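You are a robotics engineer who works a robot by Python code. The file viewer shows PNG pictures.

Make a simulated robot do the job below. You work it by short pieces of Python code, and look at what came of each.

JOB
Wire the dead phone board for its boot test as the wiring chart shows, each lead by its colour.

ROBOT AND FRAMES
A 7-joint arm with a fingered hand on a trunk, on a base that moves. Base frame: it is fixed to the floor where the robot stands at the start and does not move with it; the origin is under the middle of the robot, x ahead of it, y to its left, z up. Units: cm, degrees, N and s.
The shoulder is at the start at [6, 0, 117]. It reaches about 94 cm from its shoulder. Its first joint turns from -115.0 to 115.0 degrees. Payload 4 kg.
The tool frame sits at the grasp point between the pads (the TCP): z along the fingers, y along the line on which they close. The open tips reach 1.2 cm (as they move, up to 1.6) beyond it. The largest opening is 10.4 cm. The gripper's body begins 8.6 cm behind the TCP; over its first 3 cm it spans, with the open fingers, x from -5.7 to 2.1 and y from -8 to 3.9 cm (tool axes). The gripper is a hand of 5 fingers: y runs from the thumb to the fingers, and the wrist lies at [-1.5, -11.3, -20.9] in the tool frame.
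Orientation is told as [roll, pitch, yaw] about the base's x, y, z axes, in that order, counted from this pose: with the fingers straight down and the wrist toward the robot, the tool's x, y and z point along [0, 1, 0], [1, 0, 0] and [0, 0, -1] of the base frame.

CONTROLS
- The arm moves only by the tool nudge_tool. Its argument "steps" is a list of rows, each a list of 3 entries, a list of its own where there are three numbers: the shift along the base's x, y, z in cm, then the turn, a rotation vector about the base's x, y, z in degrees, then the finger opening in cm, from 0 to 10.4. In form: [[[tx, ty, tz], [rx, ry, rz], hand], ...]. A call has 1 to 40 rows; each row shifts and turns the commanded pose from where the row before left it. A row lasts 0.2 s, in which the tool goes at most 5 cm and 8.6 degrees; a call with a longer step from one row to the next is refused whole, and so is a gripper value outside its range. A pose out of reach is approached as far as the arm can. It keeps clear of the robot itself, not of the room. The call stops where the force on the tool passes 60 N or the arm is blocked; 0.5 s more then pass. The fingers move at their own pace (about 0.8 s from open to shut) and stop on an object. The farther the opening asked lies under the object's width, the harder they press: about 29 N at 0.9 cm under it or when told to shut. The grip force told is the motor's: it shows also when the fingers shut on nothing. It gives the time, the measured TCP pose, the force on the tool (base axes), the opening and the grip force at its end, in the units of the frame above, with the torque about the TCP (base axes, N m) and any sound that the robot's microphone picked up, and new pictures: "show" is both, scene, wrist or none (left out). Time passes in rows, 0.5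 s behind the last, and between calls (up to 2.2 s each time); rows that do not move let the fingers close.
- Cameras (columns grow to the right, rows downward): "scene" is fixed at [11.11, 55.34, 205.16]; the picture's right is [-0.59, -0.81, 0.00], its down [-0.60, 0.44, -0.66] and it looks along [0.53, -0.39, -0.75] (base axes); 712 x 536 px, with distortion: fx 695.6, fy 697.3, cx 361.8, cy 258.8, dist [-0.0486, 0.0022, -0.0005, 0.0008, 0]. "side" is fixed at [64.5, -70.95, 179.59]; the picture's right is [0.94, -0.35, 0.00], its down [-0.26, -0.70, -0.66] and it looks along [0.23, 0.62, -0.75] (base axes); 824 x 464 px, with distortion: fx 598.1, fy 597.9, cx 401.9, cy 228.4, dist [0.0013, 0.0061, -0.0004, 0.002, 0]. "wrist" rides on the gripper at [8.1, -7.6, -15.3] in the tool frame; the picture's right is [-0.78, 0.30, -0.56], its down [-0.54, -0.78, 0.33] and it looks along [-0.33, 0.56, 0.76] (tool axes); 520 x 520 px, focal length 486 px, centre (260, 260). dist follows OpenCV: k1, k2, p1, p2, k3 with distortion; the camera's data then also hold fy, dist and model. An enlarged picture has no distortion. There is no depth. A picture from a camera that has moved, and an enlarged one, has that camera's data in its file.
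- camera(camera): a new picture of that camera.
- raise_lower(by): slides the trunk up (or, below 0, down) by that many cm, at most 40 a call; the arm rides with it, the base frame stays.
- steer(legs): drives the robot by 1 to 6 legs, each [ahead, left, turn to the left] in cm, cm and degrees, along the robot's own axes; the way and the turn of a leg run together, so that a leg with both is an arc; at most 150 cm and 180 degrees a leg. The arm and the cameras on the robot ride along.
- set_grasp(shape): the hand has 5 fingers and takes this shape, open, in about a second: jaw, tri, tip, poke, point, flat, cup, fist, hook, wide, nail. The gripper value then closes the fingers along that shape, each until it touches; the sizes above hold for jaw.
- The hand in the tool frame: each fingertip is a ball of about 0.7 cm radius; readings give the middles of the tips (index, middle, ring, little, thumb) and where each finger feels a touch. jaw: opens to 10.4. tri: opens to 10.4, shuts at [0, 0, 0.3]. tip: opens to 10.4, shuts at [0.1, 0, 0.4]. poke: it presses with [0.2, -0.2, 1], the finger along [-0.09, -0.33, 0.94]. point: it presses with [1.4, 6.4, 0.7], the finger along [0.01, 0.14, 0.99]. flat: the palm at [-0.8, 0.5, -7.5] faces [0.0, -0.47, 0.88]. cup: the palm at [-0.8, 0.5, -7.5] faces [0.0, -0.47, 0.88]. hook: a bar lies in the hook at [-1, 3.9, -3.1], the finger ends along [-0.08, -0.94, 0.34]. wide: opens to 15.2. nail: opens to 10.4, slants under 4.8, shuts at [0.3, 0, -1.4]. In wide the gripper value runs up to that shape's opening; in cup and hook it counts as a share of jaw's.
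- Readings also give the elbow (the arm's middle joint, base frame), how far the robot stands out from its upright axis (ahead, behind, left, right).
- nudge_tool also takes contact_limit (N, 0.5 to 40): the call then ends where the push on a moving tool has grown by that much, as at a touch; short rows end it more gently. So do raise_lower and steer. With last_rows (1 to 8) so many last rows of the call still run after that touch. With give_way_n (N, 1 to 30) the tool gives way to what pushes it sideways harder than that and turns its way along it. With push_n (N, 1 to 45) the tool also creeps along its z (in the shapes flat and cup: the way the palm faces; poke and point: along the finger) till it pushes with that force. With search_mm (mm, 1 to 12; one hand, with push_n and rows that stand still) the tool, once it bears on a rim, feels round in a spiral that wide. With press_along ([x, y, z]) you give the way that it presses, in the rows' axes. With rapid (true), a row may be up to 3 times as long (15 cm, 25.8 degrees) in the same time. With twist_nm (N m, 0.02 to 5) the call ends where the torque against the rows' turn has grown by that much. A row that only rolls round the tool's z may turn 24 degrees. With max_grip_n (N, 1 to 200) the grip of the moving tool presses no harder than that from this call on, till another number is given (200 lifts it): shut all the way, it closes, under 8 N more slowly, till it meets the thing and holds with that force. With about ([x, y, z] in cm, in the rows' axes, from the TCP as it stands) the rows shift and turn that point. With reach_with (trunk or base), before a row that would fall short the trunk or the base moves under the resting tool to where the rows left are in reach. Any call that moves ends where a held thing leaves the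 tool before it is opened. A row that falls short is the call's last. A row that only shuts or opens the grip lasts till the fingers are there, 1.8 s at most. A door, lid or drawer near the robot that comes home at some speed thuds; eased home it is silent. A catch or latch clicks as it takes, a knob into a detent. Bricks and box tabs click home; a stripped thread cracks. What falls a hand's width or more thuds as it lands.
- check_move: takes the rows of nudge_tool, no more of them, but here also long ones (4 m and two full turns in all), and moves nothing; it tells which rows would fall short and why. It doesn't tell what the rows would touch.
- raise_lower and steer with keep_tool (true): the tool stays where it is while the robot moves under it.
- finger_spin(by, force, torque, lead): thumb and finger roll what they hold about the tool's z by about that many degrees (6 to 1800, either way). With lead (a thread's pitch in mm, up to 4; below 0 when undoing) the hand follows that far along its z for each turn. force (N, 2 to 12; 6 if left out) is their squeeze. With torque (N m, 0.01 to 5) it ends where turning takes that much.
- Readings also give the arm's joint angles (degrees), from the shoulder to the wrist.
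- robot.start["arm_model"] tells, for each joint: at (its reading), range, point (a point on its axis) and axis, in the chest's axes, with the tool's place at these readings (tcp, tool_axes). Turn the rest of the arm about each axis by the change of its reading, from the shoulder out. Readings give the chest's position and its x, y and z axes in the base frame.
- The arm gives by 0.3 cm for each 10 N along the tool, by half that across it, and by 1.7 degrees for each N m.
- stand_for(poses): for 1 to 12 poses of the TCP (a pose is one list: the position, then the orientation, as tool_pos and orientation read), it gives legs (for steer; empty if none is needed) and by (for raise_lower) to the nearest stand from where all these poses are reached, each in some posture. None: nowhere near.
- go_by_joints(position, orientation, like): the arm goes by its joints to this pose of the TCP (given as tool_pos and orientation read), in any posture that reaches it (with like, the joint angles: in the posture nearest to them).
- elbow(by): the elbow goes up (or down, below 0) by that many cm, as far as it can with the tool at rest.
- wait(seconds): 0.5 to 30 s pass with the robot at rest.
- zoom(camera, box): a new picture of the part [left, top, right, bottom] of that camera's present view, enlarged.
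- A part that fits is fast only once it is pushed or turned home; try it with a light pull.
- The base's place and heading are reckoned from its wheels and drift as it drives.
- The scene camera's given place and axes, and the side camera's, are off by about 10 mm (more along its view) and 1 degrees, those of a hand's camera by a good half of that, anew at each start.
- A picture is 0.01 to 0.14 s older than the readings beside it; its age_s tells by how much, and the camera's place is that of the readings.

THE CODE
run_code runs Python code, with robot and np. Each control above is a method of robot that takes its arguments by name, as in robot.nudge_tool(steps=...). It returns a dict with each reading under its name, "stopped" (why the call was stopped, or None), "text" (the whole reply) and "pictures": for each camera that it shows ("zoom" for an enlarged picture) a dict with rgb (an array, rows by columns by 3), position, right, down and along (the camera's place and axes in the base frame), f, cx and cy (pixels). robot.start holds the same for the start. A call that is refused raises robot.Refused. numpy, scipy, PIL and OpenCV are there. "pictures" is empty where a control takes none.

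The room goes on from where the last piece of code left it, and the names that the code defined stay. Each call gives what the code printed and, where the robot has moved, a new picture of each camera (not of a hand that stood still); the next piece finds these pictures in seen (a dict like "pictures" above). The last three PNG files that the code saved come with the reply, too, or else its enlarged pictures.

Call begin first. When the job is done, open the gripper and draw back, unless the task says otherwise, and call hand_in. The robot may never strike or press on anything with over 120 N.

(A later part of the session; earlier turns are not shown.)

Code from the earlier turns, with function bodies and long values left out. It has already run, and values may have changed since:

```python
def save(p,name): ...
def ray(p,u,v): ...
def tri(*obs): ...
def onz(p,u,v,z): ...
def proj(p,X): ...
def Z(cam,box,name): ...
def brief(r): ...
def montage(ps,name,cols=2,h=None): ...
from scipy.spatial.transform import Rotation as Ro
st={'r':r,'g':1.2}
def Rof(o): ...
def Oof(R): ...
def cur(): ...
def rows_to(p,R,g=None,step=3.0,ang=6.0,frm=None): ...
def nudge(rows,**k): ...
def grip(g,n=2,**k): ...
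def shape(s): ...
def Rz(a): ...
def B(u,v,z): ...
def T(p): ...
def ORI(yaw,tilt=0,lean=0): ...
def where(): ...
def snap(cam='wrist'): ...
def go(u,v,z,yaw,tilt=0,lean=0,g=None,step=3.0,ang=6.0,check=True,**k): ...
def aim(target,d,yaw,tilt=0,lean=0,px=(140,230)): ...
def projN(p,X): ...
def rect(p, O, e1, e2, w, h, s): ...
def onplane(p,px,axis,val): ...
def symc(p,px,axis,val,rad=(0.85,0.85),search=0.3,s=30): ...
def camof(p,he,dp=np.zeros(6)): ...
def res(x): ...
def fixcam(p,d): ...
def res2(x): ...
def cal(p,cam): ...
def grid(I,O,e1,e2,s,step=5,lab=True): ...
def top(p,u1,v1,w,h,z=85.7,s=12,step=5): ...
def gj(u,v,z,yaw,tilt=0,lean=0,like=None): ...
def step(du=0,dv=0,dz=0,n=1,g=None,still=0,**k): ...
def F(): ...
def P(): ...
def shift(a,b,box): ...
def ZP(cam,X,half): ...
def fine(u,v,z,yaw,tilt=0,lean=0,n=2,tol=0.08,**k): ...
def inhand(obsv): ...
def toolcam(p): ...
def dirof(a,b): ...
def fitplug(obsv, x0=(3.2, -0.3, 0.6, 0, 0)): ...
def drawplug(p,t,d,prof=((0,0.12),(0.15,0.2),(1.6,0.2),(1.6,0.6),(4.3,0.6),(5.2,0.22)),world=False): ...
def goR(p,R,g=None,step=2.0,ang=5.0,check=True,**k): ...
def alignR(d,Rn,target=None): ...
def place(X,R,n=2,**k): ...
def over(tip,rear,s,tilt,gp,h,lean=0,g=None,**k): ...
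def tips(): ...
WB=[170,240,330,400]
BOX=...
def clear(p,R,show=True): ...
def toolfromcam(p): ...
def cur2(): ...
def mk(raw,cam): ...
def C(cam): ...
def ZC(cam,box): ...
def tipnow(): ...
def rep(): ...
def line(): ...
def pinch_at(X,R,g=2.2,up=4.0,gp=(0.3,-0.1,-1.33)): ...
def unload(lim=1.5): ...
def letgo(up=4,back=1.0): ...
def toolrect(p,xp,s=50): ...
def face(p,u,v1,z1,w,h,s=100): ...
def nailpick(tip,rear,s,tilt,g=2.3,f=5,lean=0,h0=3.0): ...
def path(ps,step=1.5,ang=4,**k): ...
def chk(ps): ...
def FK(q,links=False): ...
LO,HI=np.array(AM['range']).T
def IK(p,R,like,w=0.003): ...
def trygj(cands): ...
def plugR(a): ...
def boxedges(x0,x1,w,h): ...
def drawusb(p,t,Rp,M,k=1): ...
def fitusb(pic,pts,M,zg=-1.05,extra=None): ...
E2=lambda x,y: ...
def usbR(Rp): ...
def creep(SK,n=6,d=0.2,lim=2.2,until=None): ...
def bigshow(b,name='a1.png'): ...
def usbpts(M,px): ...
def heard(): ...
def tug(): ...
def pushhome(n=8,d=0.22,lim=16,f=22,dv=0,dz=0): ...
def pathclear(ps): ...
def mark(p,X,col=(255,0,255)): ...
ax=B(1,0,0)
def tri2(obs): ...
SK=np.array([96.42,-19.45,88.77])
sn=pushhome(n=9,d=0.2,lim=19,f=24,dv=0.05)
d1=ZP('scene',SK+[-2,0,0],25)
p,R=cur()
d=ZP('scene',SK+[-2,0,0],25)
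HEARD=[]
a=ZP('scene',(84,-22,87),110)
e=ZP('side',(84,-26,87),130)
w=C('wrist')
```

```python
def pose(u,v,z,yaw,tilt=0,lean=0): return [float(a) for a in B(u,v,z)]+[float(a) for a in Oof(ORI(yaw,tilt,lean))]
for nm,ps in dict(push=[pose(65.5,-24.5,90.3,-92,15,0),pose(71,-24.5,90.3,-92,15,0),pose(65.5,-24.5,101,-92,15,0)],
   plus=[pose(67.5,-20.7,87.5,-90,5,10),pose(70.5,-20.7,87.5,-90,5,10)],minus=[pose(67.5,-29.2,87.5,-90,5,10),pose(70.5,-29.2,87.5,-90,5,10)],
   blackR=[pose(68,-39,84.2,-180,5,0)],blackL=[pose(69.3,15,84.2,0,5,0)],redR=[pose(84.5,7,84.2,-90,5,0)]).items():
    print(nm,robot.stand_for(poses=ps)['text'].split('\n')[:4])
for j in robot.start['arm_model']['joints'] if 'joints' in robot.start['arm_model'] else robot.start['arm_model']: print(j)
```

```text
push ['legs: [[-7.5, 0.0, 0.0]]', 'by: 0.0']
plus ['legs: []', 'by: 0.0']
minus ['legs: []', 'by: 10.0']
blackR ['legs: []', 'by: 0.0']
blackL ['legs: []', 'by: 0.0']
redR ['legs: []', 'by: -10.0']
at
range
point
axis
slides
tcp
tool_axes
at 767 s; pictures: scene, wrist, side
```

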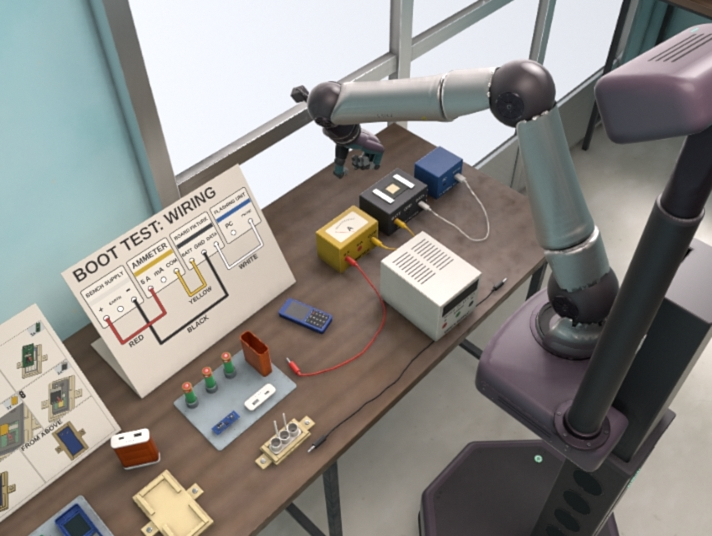

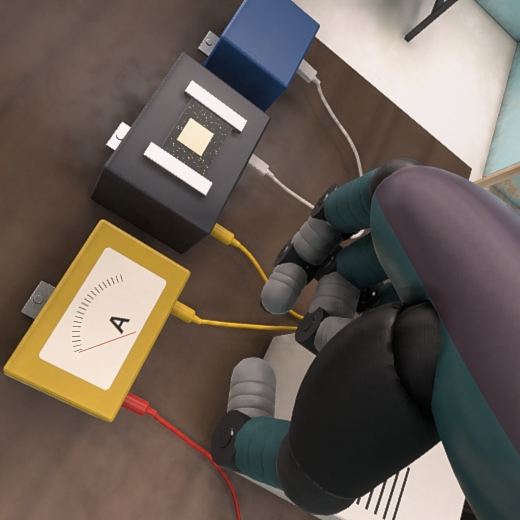

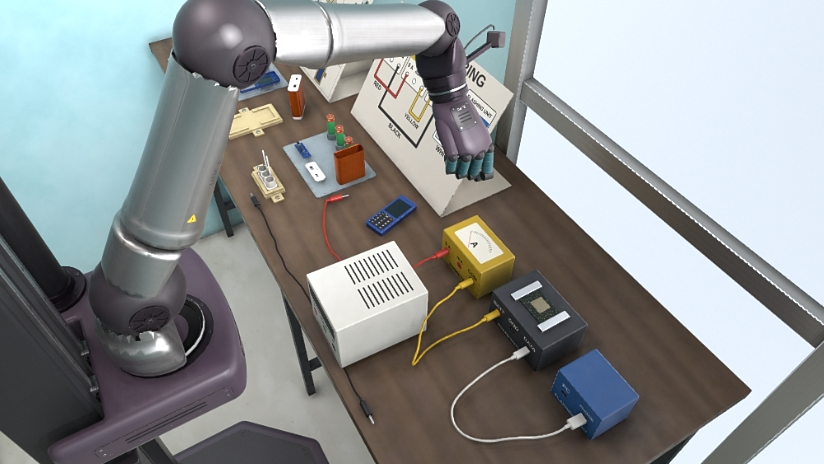

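```python
print(LO,HI)
r=robot.raise_lower(by=20,keep_tool=True); st['r']=r; where(); print(r['trunk travel left (down, up)'],r['elbow'])
q0=np.array(r['joint angles'])
def sim(ps,q=None):
    q=np.array(st['r']['joint angles']) if q is None else q; frm=cur()
    for t in ps:
        p,R=B(*t[:3]),ORI(*t[3:]); rv=Ro.from_matrix(R@frm[1].T).as_rotvec()
        for s in np.linspace(0,1,8)[1:]: q,e=IK(frm[0]+(p-frm[0])*s,Ro.from_rotvec(rv*s).as_matrix()@frm[1],q)
        frm=(p,R); print(t,q.round(0),round(e,2),T(FK(q,True)[2][3]))
ps=[(85,-24,106,-135,0,20),(72,-24,103,-180,0,33),(70,-24,95,-180,0,33)]
sim(ps); chk(ps)
ps=[(80,-14,104,-90,5,10),(67.5,-12,100,-90,5,10),(67.5,-20.7,87.5,-90,5,10),(67.5,-29.2,87.5,-90,5,10)]
sim(ps); chk(ps)
R=ORI(-180,0,33)
for nm,t in dict(index=(0.6,5.9,0.3),mid=(-1.1,5.9,0.4),ring=(-2.8,6,0),little=(-4.3,5.7,-1.9),thumb=(0,-6,0.2),wrist=(-1.5,-11.3,-20.9),cam=(8.1,-7.6,-15.3)).items(): print(nm,T(R@np.array(t)))
```

```text
[-112.  -18. -147.    2. -164. -115. -172.] [112. 155. 147. 152. 164. 115. 172.]
uvz [ 97.04 -21.74 112.01] yaw -89.4 tilt 3.4 yz -0.170 F [1.  1.  0.2] gap 2.0 gf 0.1 stop None J [-3.4, 49.1, 10.9, 87.4, 135.5, -55.8, -48.6]
[-94.8, 4.2] [73.24, -10.47, 159.3]
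(85, -24, 106, -135, 0, 20) [  3.  47.   9. 105. 154. -44. -19.] 0.0 [ 70.3  -25.08 160.26]
(72, -24, 103, -180, 0, 33) [ -0.  44.   3. 134. 164.  -6.  19.] 0.0 [ 68.93 -23.72 161.68]
(70, -24, 95, -180, 0, 33) [ -6.  62.  -2. 130. 164.   9.  21.] 0.0 [ 75.36 -20.67 152.91]
[(85, -24, 106, -135, 0, 20), (72, -24, 103, -180, 0, 33), (70, -24, 95, -180, 0, 33)] 19 every row is in reach
(80, -14, 104, -90, 5, 10) [-23.  48.   7. 115. 127. -40. -12.] 0.0 [ 68.78 -13.76 159.69]
(67.5, -12, 100, -90, 5, 10) [-41.  53.   4. 128. 120. -29.  16.] 0.0 [ 65.7  -5.3 157.3]
(67.5, -20.7, 87.5, -90, 5, 10) [-38.  80.  -7. 121.  66. -20.  64.] 0.0 [ 71.86  -2.76 142.35]
(67.5, -29.2, 87.5, -90, 5, 10) [-18.  83.  -8. 124.  42. -29.  71.] 0.0 [ 77.53 -12.86 140.93]
[(80, -14, 104, -90, 5, 10), (67.5, -12, 100, -90, 5, 10), (67.5, -20.7, 87.5, -90, 5, 10), (67.5, -29.2, 87.5, -90, 5, 10)] 21 every row is in reach
index [-4.78 -0.6  -3.46]
mid [-4.73  1.1  -3.55]
ring [-5.03  2.8  -3.27]
little [-5.82  4.3  -1.51]
thumb [ 5.14 -0.    3.1 ]
wrist [-1.91  1.5  23.68]
cam [-1.96 -8.1  16.97]
at 770 s; pictures: scene, wrist, side
```

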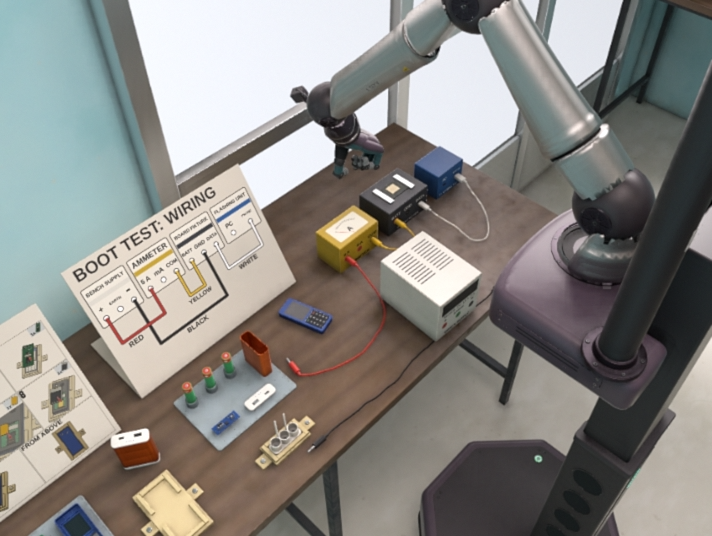

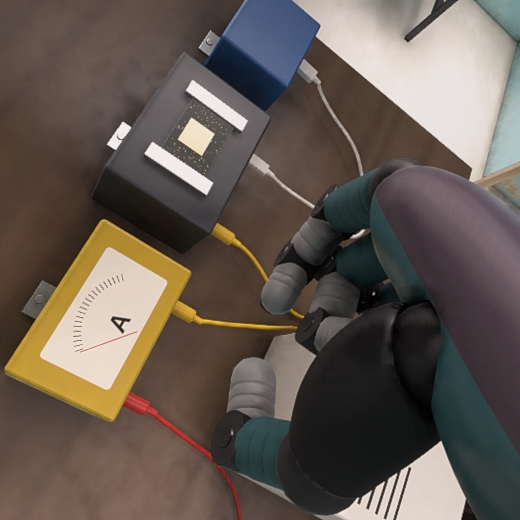

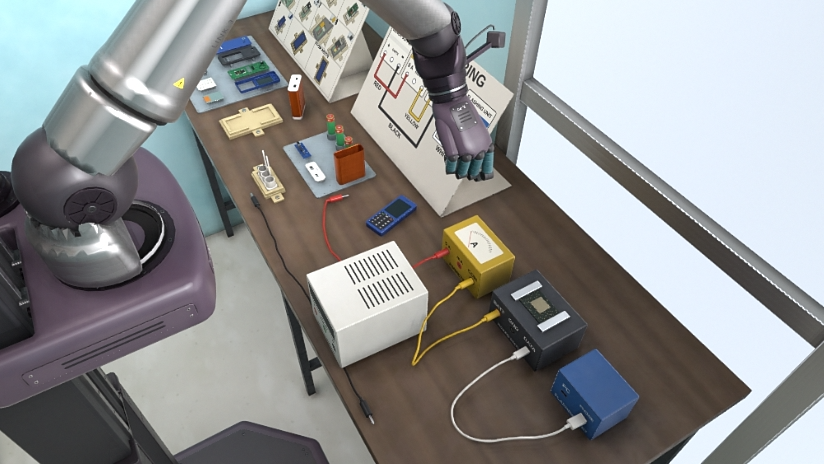

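```python
shape('jaw'); grip(10.4,n=1,max_grip_n=200)
ps=[(85,-24,107,-135,0,20),(72,-25.8,105,-180,0,33),(70.5,-25.8,102,-180,0,33)]
if chk(ps) and path(ps,step=2.5,ang=6):
    r=go(70.5,-25.8,96.2,-180,0,33,step=1.0,contact_limit=4); where(); tips()
    if not r['stopped']:
        r=step(du=2.5,n=10,contact_limit=4); where(); tips()
d=ZP('scene',(70,-24,92),60); e=ZP('side',(76,-26,92),100)
montage([d,e],'m2.png',2)
```

```text
[(85, -24, 107, -135, 0, 20), (72, -25.8, 105, -180, 0, 33), (70.5, -25.8, 102, -180, 0, 33)] 18 every row is in reach
uvz [ 70.59 -25.78 101.76] yaw -179.6 tilt 0.3 yz -0.549 F [ 0.6 -0.3 -0.3] gap 9.78 gf 0.1 stop None J [1.4, 47.3, 0.4, 135.6, 139.4, -1.0, 39.4]
  gap 9.78 gf 0.1 tips [0.54, 5.68, 0.31] [-1.1, 5.83, 0.36] [0.04, -6.0, 0.24] touch None
uvz [ 70.45 -26.07  96.34] yaw -179.8 tilt -0.0 yz -0.545 F [-0.1 -0.2  0. ] gap 9.78 gf 0.1 stop None J [-4.6, 59.8, -5.7, 130.6, 140.6, 8.0, 40.5]
  gap 9.78 gf 0.1 tips [0.54, 5.68, 0.31] [-1.1, 5.83, 0.36] [0.04, -6.0, 0.24] touch None
uvz [ 72.05 -26.12  96.27] yaw -179.6 tilt 0.1 yz -0.533 F [-2.7  0.4 -0.9] gap 9.66 gf 0.0 stop stopped in row 10: the force on the tool changed by as much as was asked; the commanded pose now lies on the row's line, as far along as the tool got J [-0.7, 59.1, -2.1, 127.5, 138.6, 2.6, 40.9]
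  gap 9.66 gf 0.0 tips [0.58, 6.0, 0.13] [-1.07, 6.01, 0.44] [-0.03, -6.04, 0.11] touch [[0.6, 5.48, 0.51], [-1.07, 5.46, 0.77], None, None, None]
at 787 s; pictures: scene, wrist, side, m2.png
```

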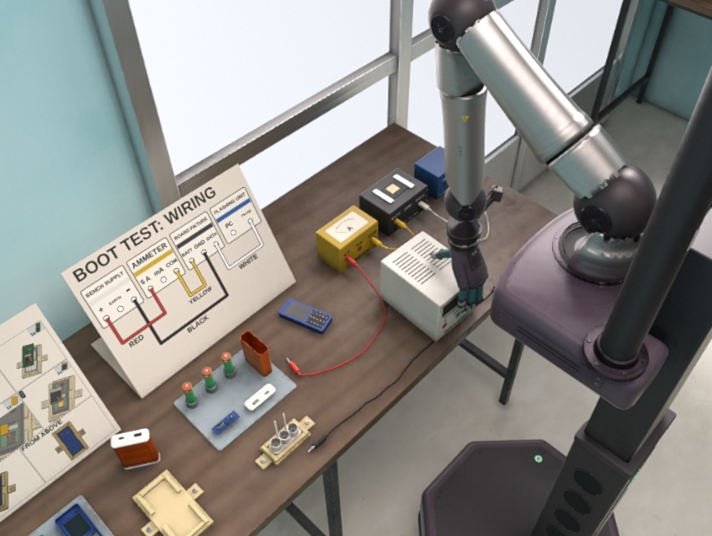

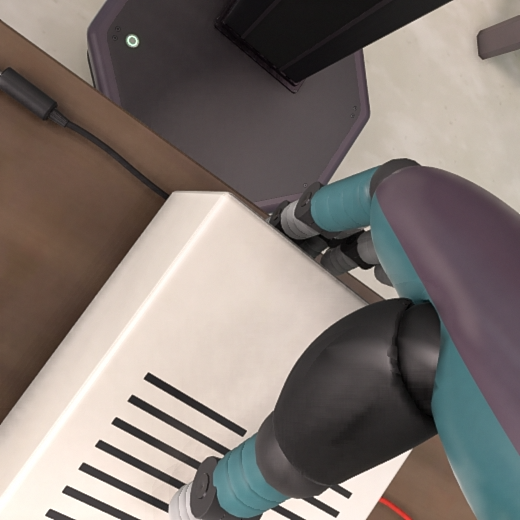

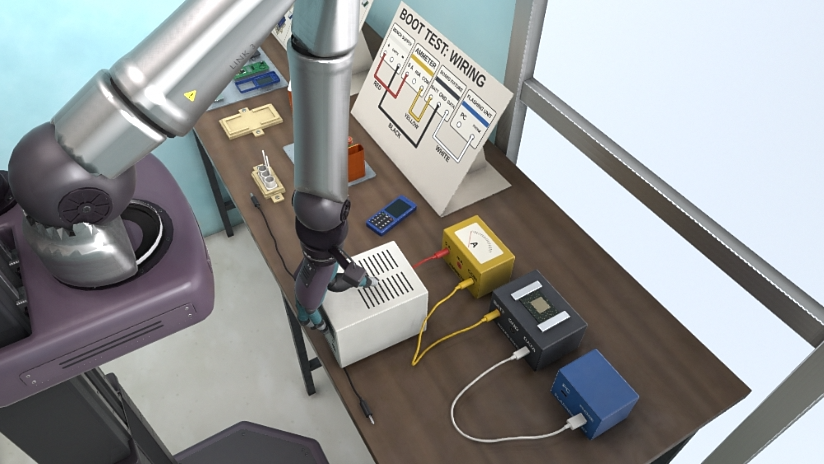

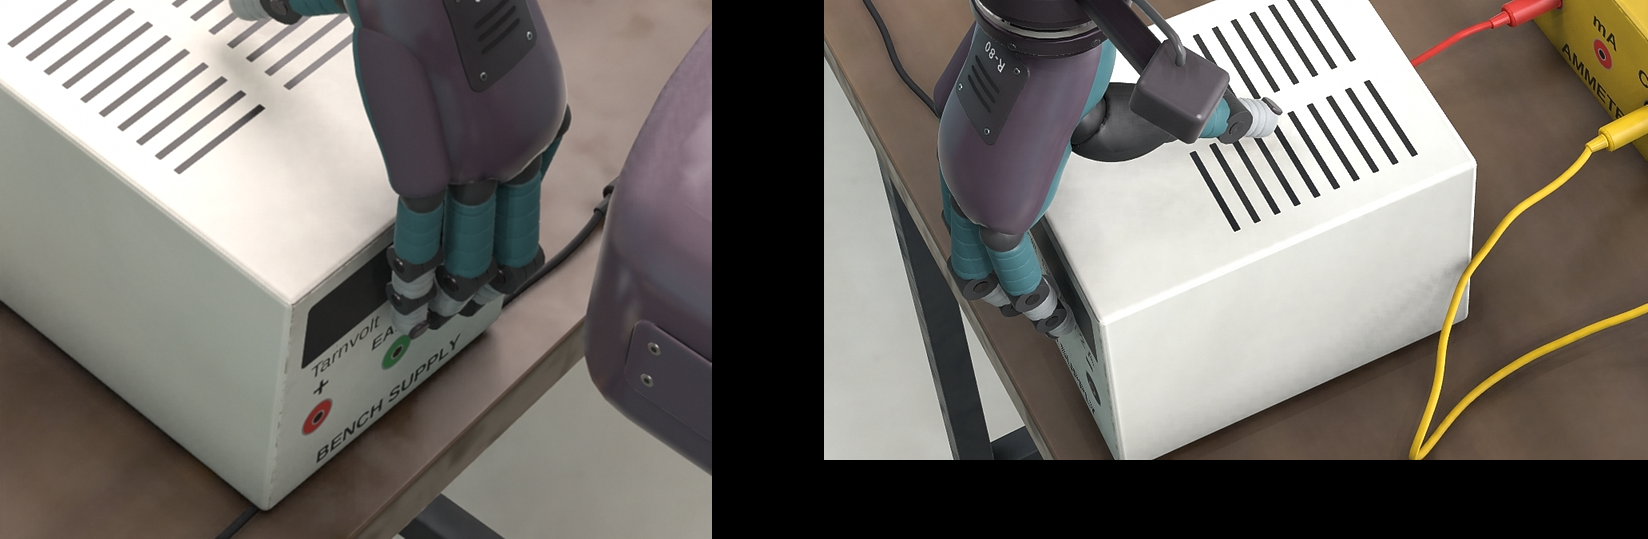

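```python
step(dv=0.35)
for i in range(6):
    r=step(du=0.6,n=2,still=1); print(P(),F(),r['finger_gap'],[t is not None for t in (r.get('touch') or [])])
    if F()[0]<-30: break
tips()
a=ZP('scene',(80,-24,90),70); e=ZP('side',(80,-26,90),100)
montage([top(a,96,-12,28,32,z=97.45,s=24,step=2),top(e,96,-12,28,32,z=97.45,s=24,step=2)],'m1.png',2)
montage([a,e],'m2.png',2)
```

```text
[ 72.03 -25.9   96.13] [-8.2 -1.4  0.2] 9.66 [True, True, False, False, False]
[ 72.37 -25.94  96.27] [-14.5  -2.4   0. ] 9.66 [True, True, False, False, False]
[ 72.55 -25.84  96.21] [-20.2  -2.2  -0.4] 9.66 [True, True, True, False, False]
[ 73.58 -25.86  96.24] [-17.6  -0.5  -2.1] 9.69 [True, True, False, False, False]
[ 74.01 -25.86  96.12] [-16.3  -1.4  -2.7] 9.59 [True, True, False, False, False]
[ 74.7  -25.76  96.19] [-17.8  -1.6  -0.5] 9.64 [True, True, False, False, False]
  gap 9.64 gf 0.0 tips [0.56, 5.99, 0.12] [-1.05, 6.0, 0.45] [0.01, -6.04, 0.06] touch [[0.57, 5.53, 0.42], [-1.1, 5.65, 0.6], None, None, None]
at 801 s; pictures: scene, wrist, side, m1.png, m2.png
```

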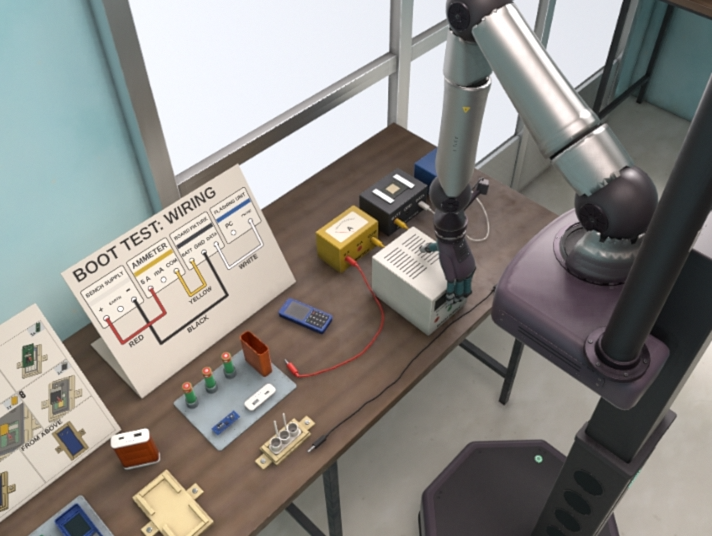

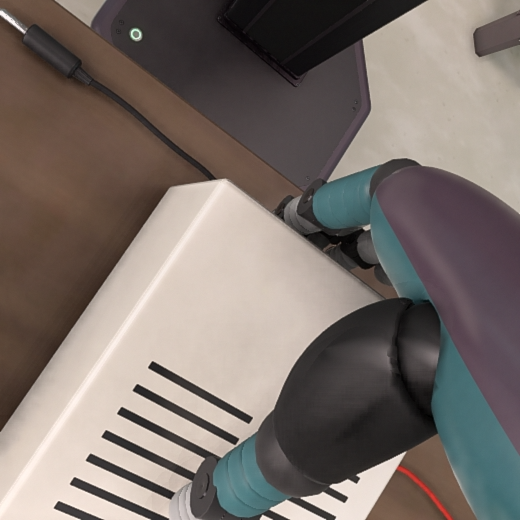

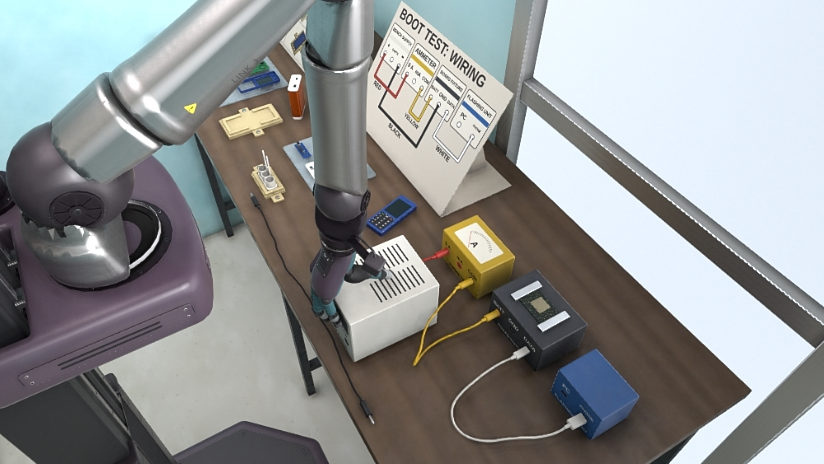

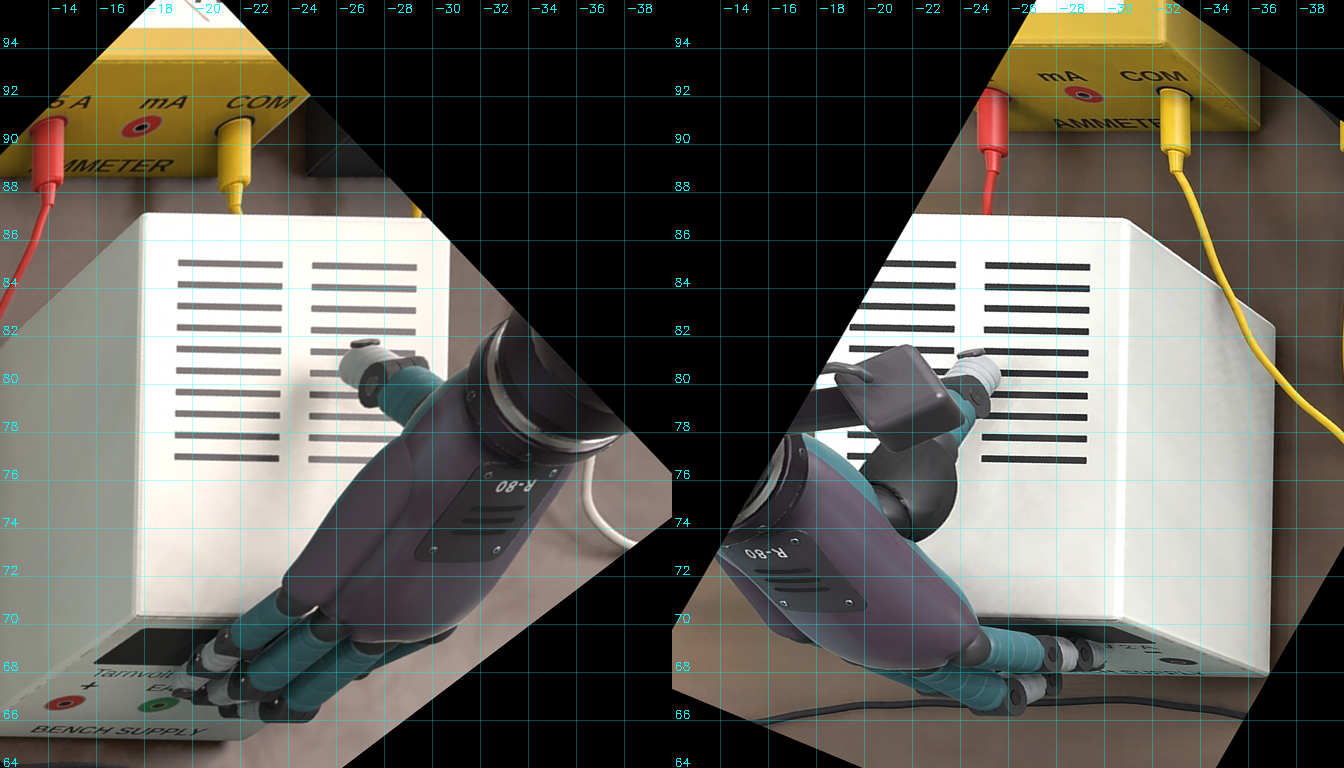

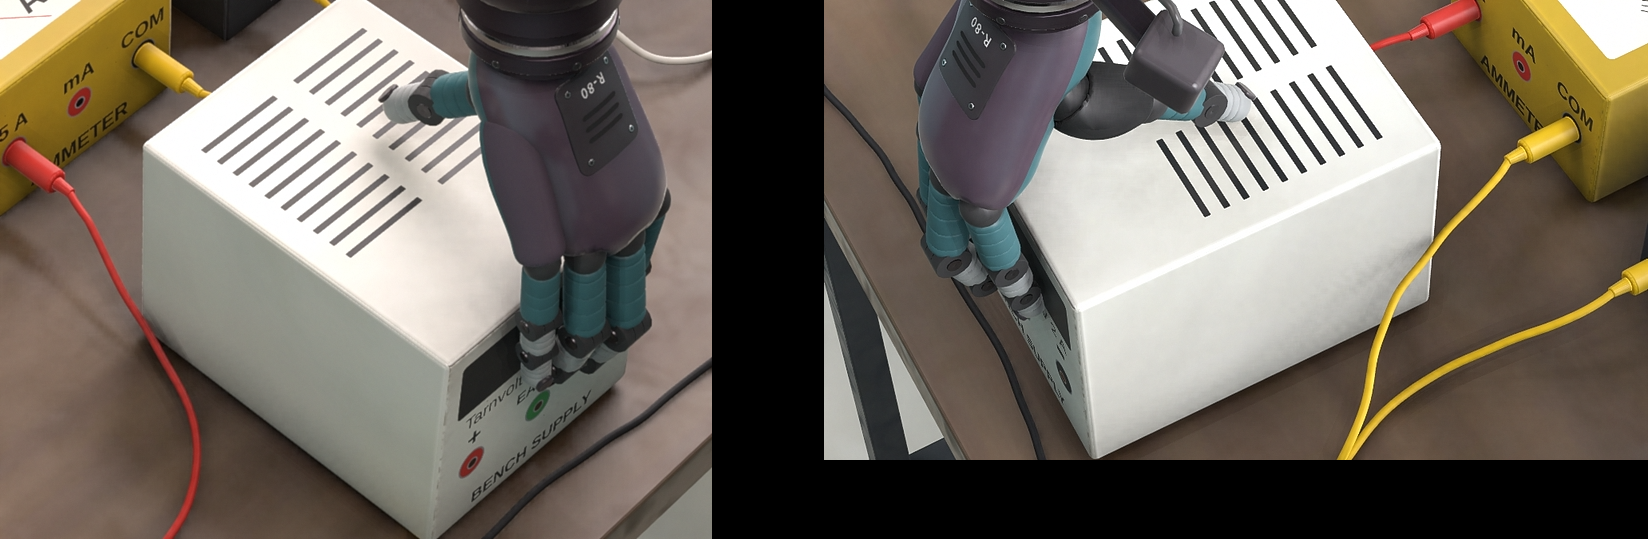

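```python
for i in range(4):
    r=step(du=0.53,dv=-0.04,n=2,still=1); print(P(),F())
    if F()[0]<-26: break
step(du=-2.5,n=4); where()
r=go(74,-25.8,106,-180,0,33,step=2); where()
a=ZP('scene',(82,-24,90),70); e=ZP('side',(84,-26,90),90)
montage([top(a,96,-12,28,32,z=97.45,s=24,step=2),top(e,96,-12,28,32,z=97.45,s=24,step=2)],'m1.png',2)
montage([a,e],'m2.png',2)
```

```text
[ 75.34 -25.91  96.09] [-18.5  -2.2  -1.4]
[ 75.5  -25.91  96.11] [-19.6  -1.   -0.2]
[ 76.36 -26.03  96.2 ] [-16.5  -2.7  -0.9]
[ 76.77 -26.12  96.11] [-17.6  -2.3  -2.1]
uvz [ 75.31 -25.86  96.17] yaw 179.7 tilt -0.2 yz -0.539 F [-0.4  0.5  0.1] gap 10.35 gf 0.2 stop None J [4.4, 58.8, 3.2, 122.6, 136.4, -4.0, 41.3]
uvz [ 74.04 -25.92 106.07] yaw -180.0 tilt 0.2 yz -0.543 F [ 0.2 -0.1  0.3] gap 10.36 gf 0.0 stop None J [16.4, 39.6, 16.5, 132.0, 141.1, -17.4, 35.1]
at 813 s; pictures: scene, wrist, side, m1.png, m2.png
```

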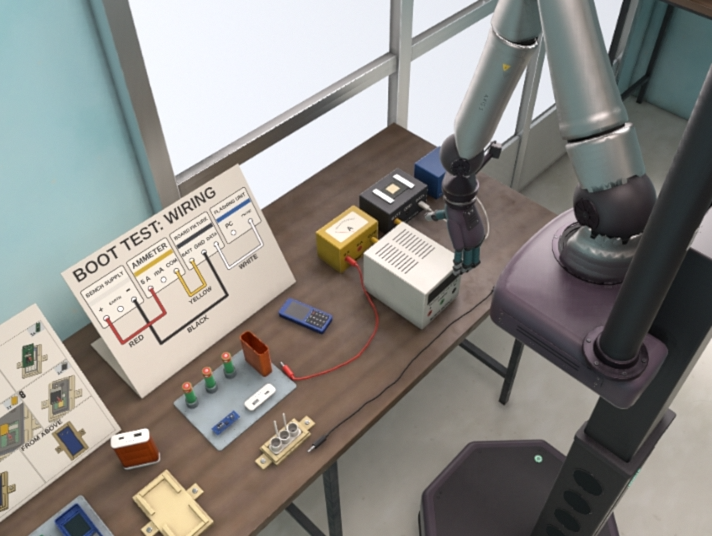

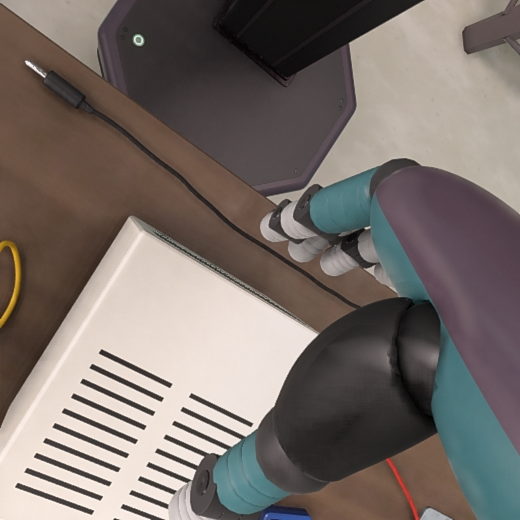

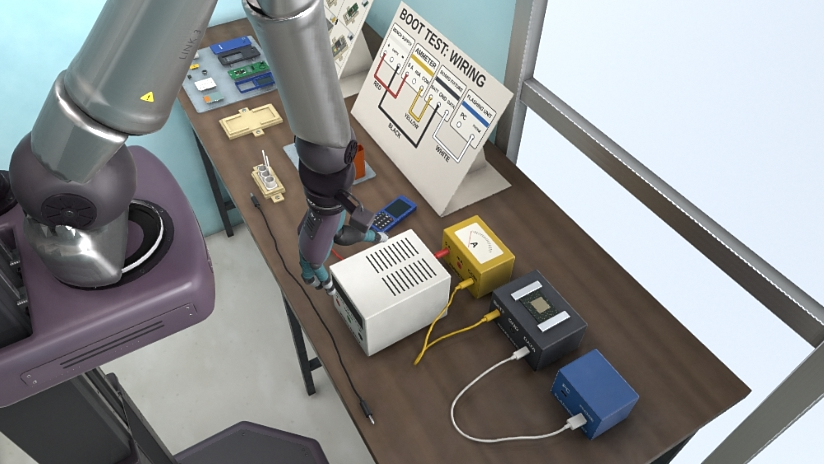

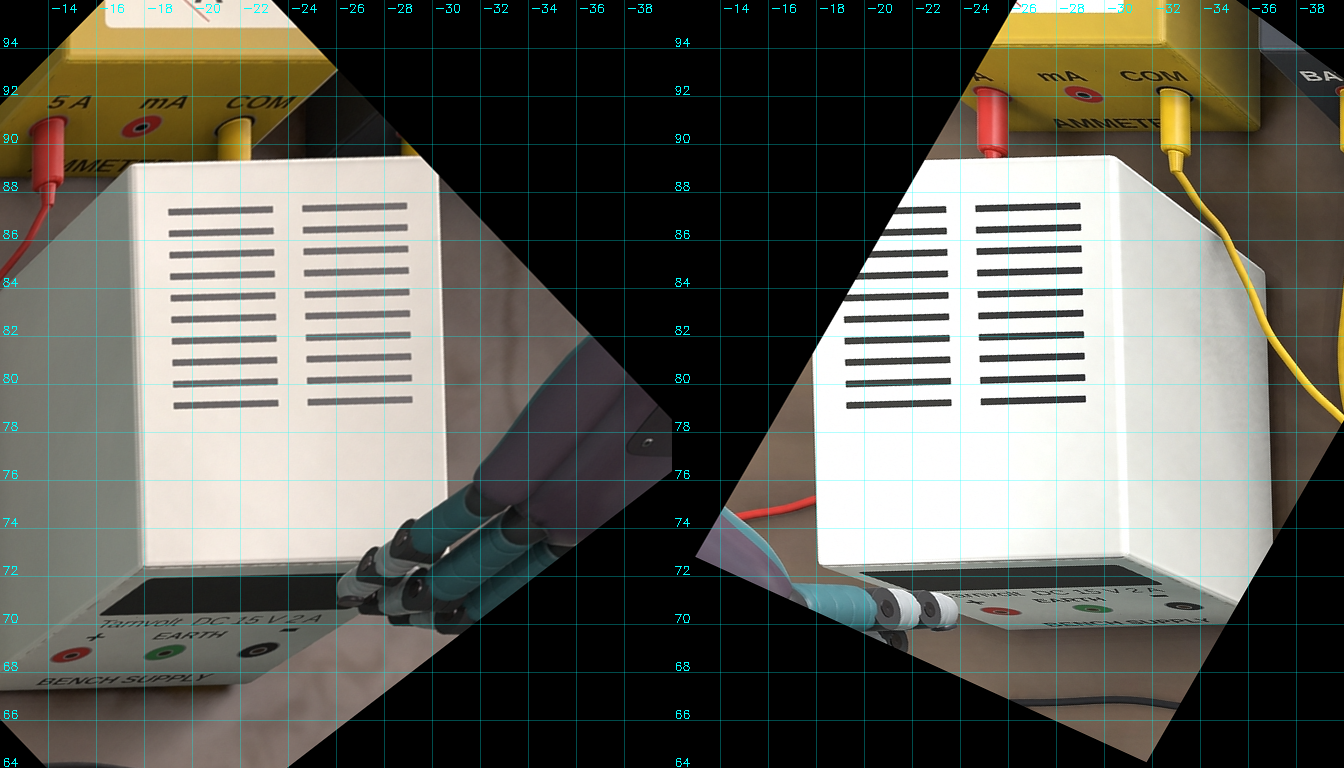

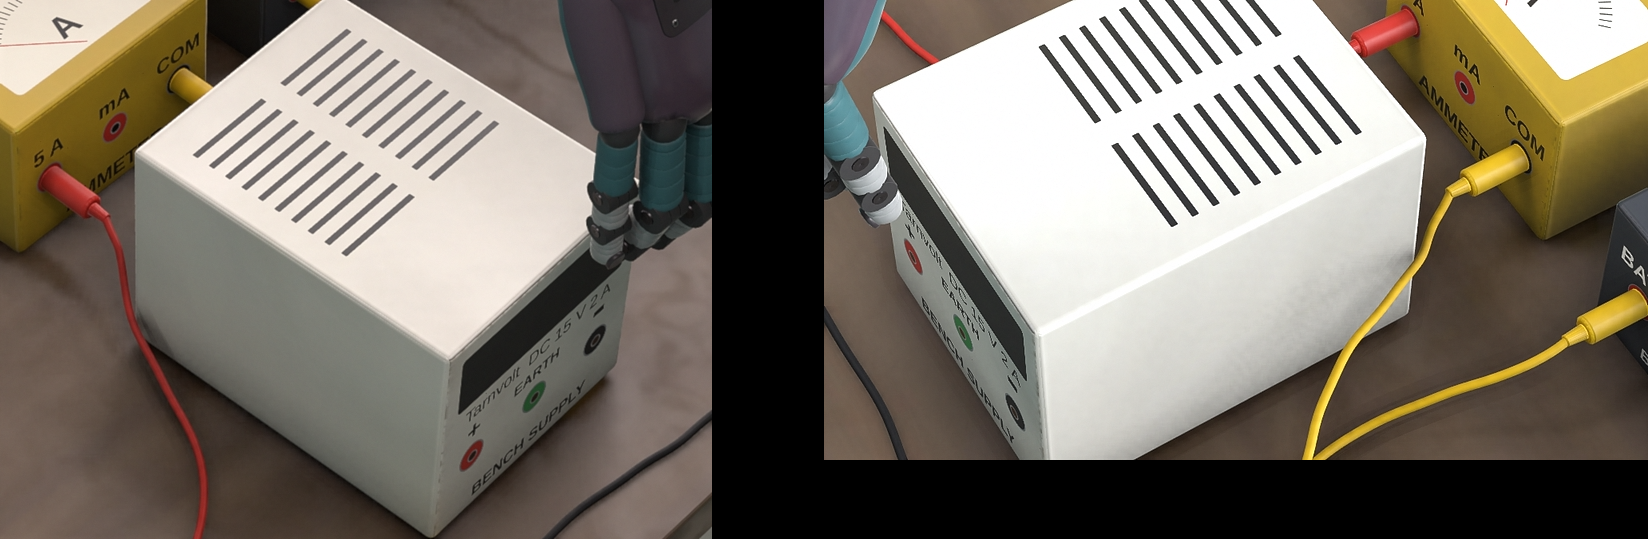

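```python
BOX['sup']=[(72.4,89.6),(-30.9,-17.4),(85,97.6)]
r=go(72,-38,106,-180,2,15,step=2.5); where()
shape('nail'); grip(2.3,max_grip_n=5); tips()
ps=[(68.5,-39,100,-180,4,4),(68,-39,91,-180,4,2)]
if pathclear(ps)>0.8 and chk(ps): path(ps,step=2,ang=5)
X=(68,-40,85.63)
a=ZP('wrist',X,90); e=ZP('side',X,40); d=ZP('scene',X,35)
montage([top(p_,73,-33,14,10,z=85.63,s=45,step=1) for p_ in (a,e,d)],'m2.png',3)
```

```text
uvz [ 72.04 -37.96 106.02] yaw -179.3 tilt 1.7 yz -0.264 F [ 0.2  0.5 -0.4] gap 10.36 gf 0.1 stop None J [38.5, 45.5, 21.3, 118.5, 144.8, -44.9, 10.8]
  gap 2.32 gf 0.1 tips [0.35, 1.85, -1.31] [-0.87, -0.39, -4.67] [0.2, -1.9, -1.48] touch None
(68.5, -39, 100, -180, 4, 4) 7.9
(68, -39, 91, -180, 4, 2) 3.9
[(68.5, -39, 100, -180, 4, 4), (68, -39, 91, -180, 4, 2)] 7 every row is in reach
uvz [ 67.86 -38.9   90.76] yaw -179.8 tilt 4.3 yz -0.037 F [-0.6 -0.5 -0.3] gap 2.33 gf 0.1 stop None J [29.6, 74.1, 10.8, 102.8, 139.3, -44.0, 17.6]
  gap 2.33 gf 0.1 tips [0.35, 1.85, -1.31] [-0.87, -0.39, -4.67] [0.2, -1.9, -1.48] touch None
at 820 s; pictures: scene, wrist, side, m2.png
```

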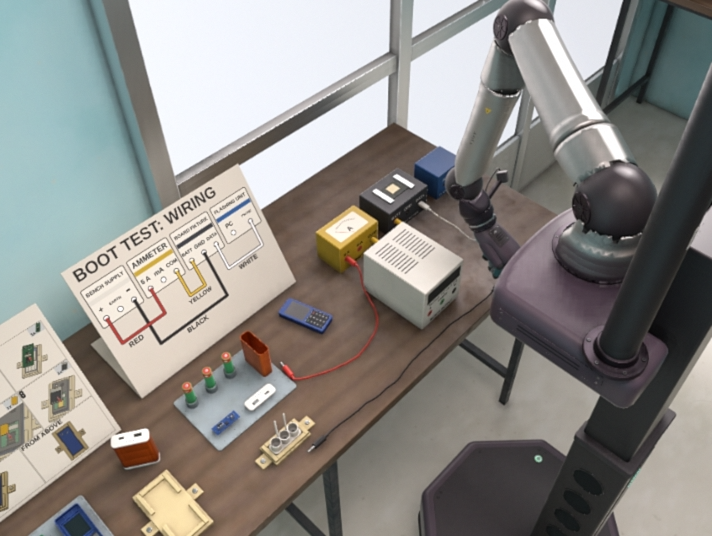

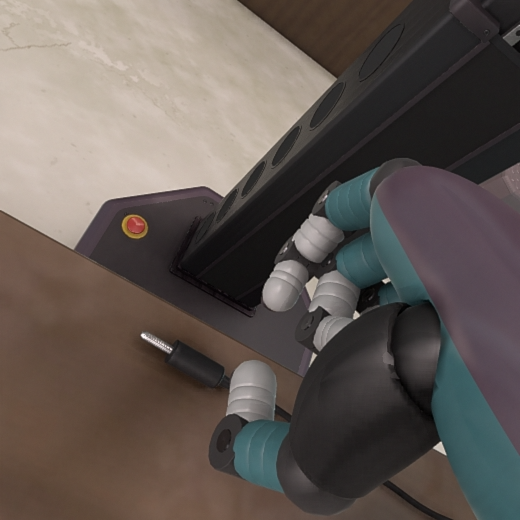

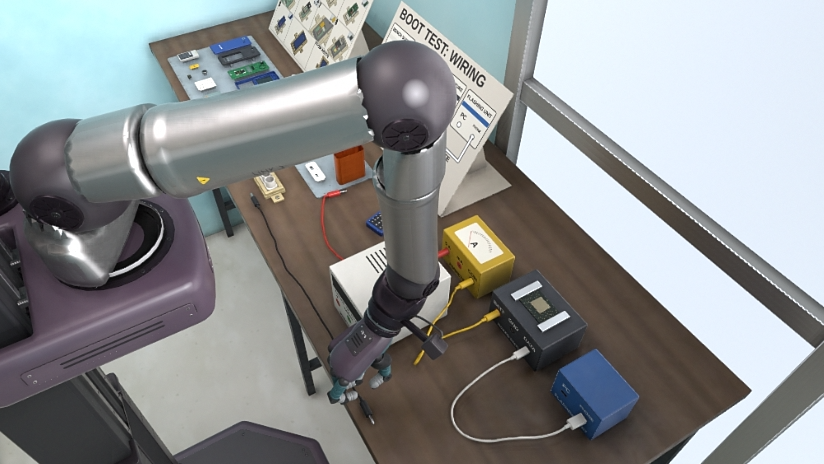

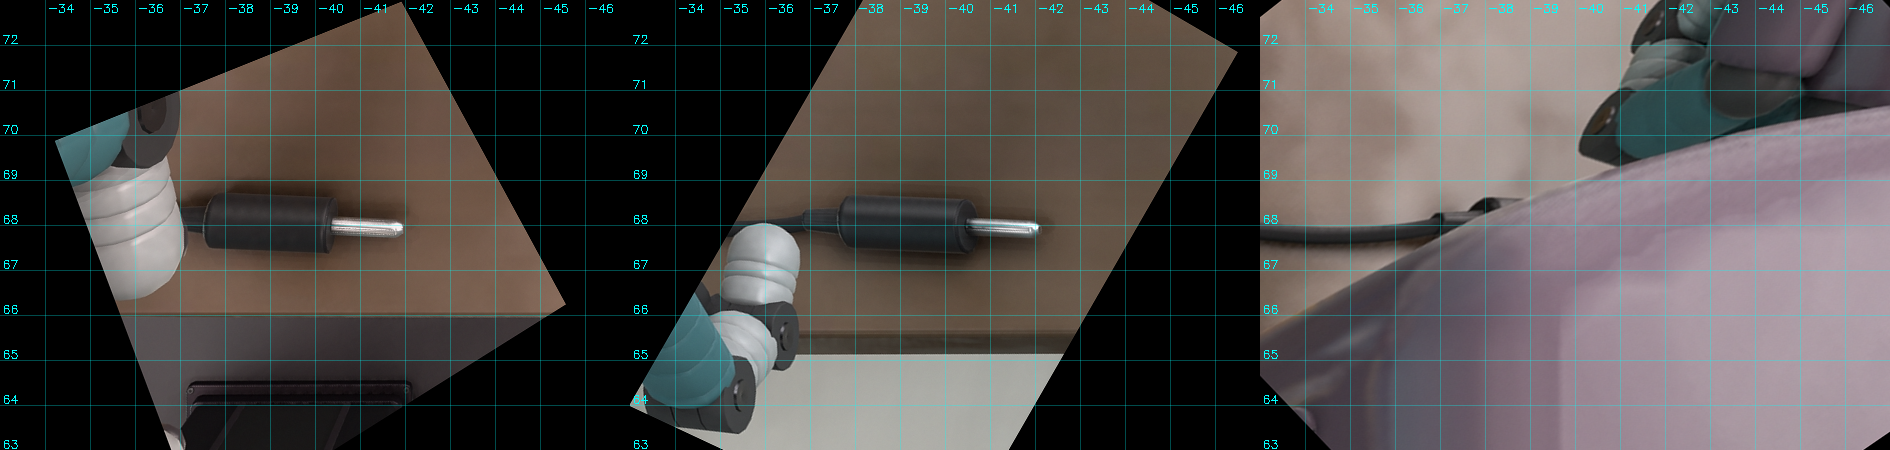

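```python
o=nailpick((67.97,-42.02),(68.17,-36.85),3.45,7,g=2.05,f=5,lean=-2)
where()
if o: montage([o[0],o[1]],'m2.png',2)
```

```text
uvz [ 68.09 -38.46  84.35] yaw 177.4 tilt 7.3 yz 0.030 F [0.5 0.5 4.1] gap 2.09 gf 0.1 stop None J [25.8, 86.4, 9.4, 90.4, 141.7, -47.2, 20.2]
  gap 2.09 gf 0.1 tips [0.28, 1.68, -1.35] [-0.87, -0.39, -4.67] [0.35, -1.75, -1.56] touch [None, None, None, None, [-0.18, -2.12, -0.77]]
  gap 0.67 gf 4.9 tips [0.41, 0.88, -1.4] [-0.93, -0.42, -5.32] [0.3, -1.27, -1.62] touch [[0.28, 0.58, -1.3], None, None, None, [0.22, -0.8, -1.34]]
  gap 0.63 gf 5.1 tips [0.41, 0.88, -1.4] [-0.84, -0.23, -5.65] [0.16, -1.28, -1.52] touch [[0.31, 0.36, -1.33], None, None, None, [0.25, -0.7, -1.19]]
uvz [ 68.11 -38.47  85.71] yaw 177.5 tilt 7.3 yz 0.030 F [-0.2 -0.3 -0.7] gap 0.63 gf 5.1 stop None J [26.2, 84.2, 9.8, 92.4, 141.6, -47.6, 20.3]
at 828 s; pictures: scene, wrist, side, m2.png
```

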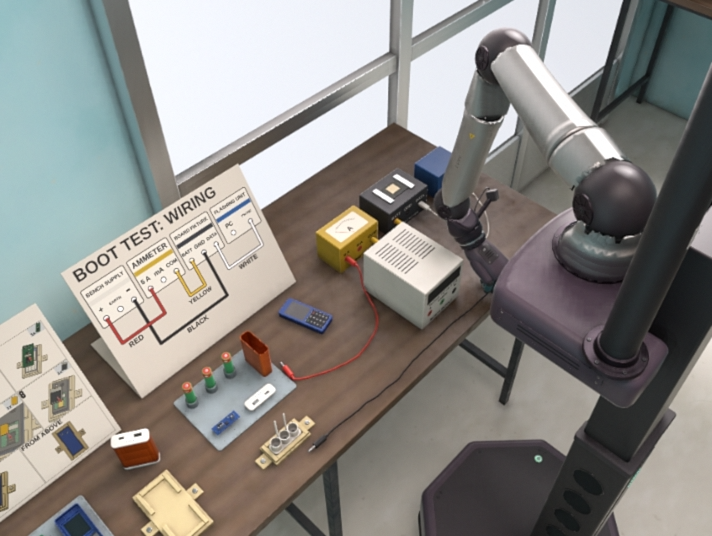

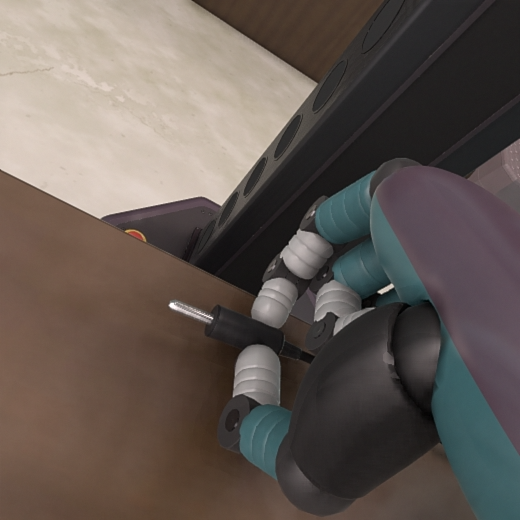

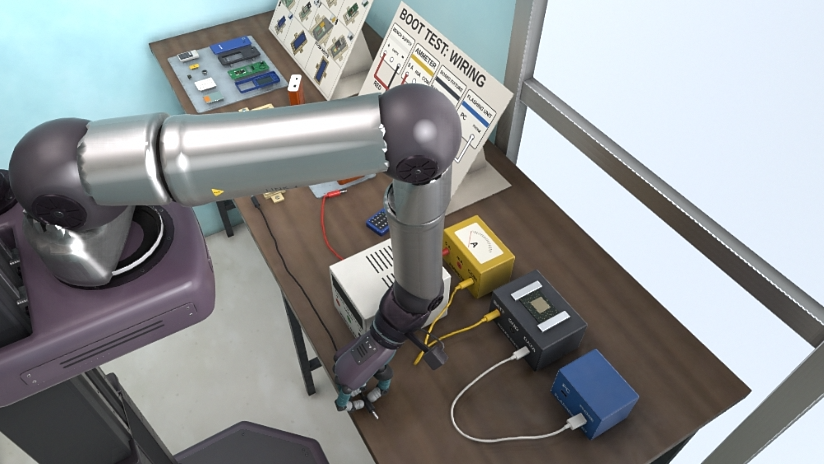

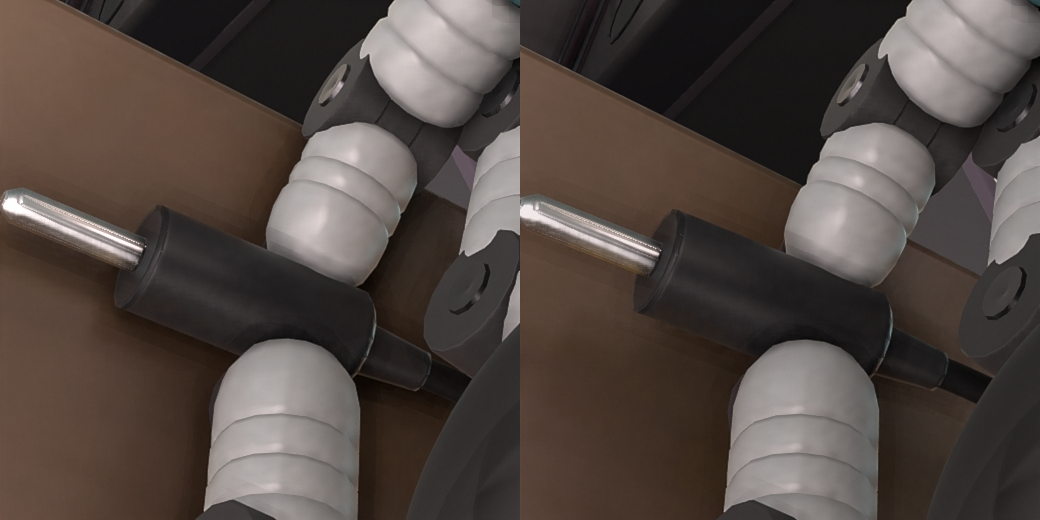

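```python
grip(0,n=1,max_grip_n=6.5)
ps=[(69,-39.5,88.5,-178,7,2),(73,-43,90,-150,6,6),(80,-44.5,90.5,-115,6,10),(86,-43,90.5,-92,6,10)]
if pathclear(ps)>0.8 and chk(ps): path(ps,step=0.9,ang=3)
WB2=[160,235,325,400]
b=ZC('wrist',WB2); p,R=cur(); X=T(p+R@np.array([1.8,0,-1.2])); d=ZP('scene',X,25); e=ZP('side',X,35)
montage([b,d,e],'m1.png',2)
```

```text
(69, -39.5, 88.5, -178, 7, 2) 0.8
(73, -43, 90, -150, 6, 6) 1.9
(80, -44.5, 90.5, -115, 6, 10) 5.7
(86, -43, 90.5, -92, 6, 10) 7.4
at 829 s; pictures: scene, wrist, side, m1.png
```

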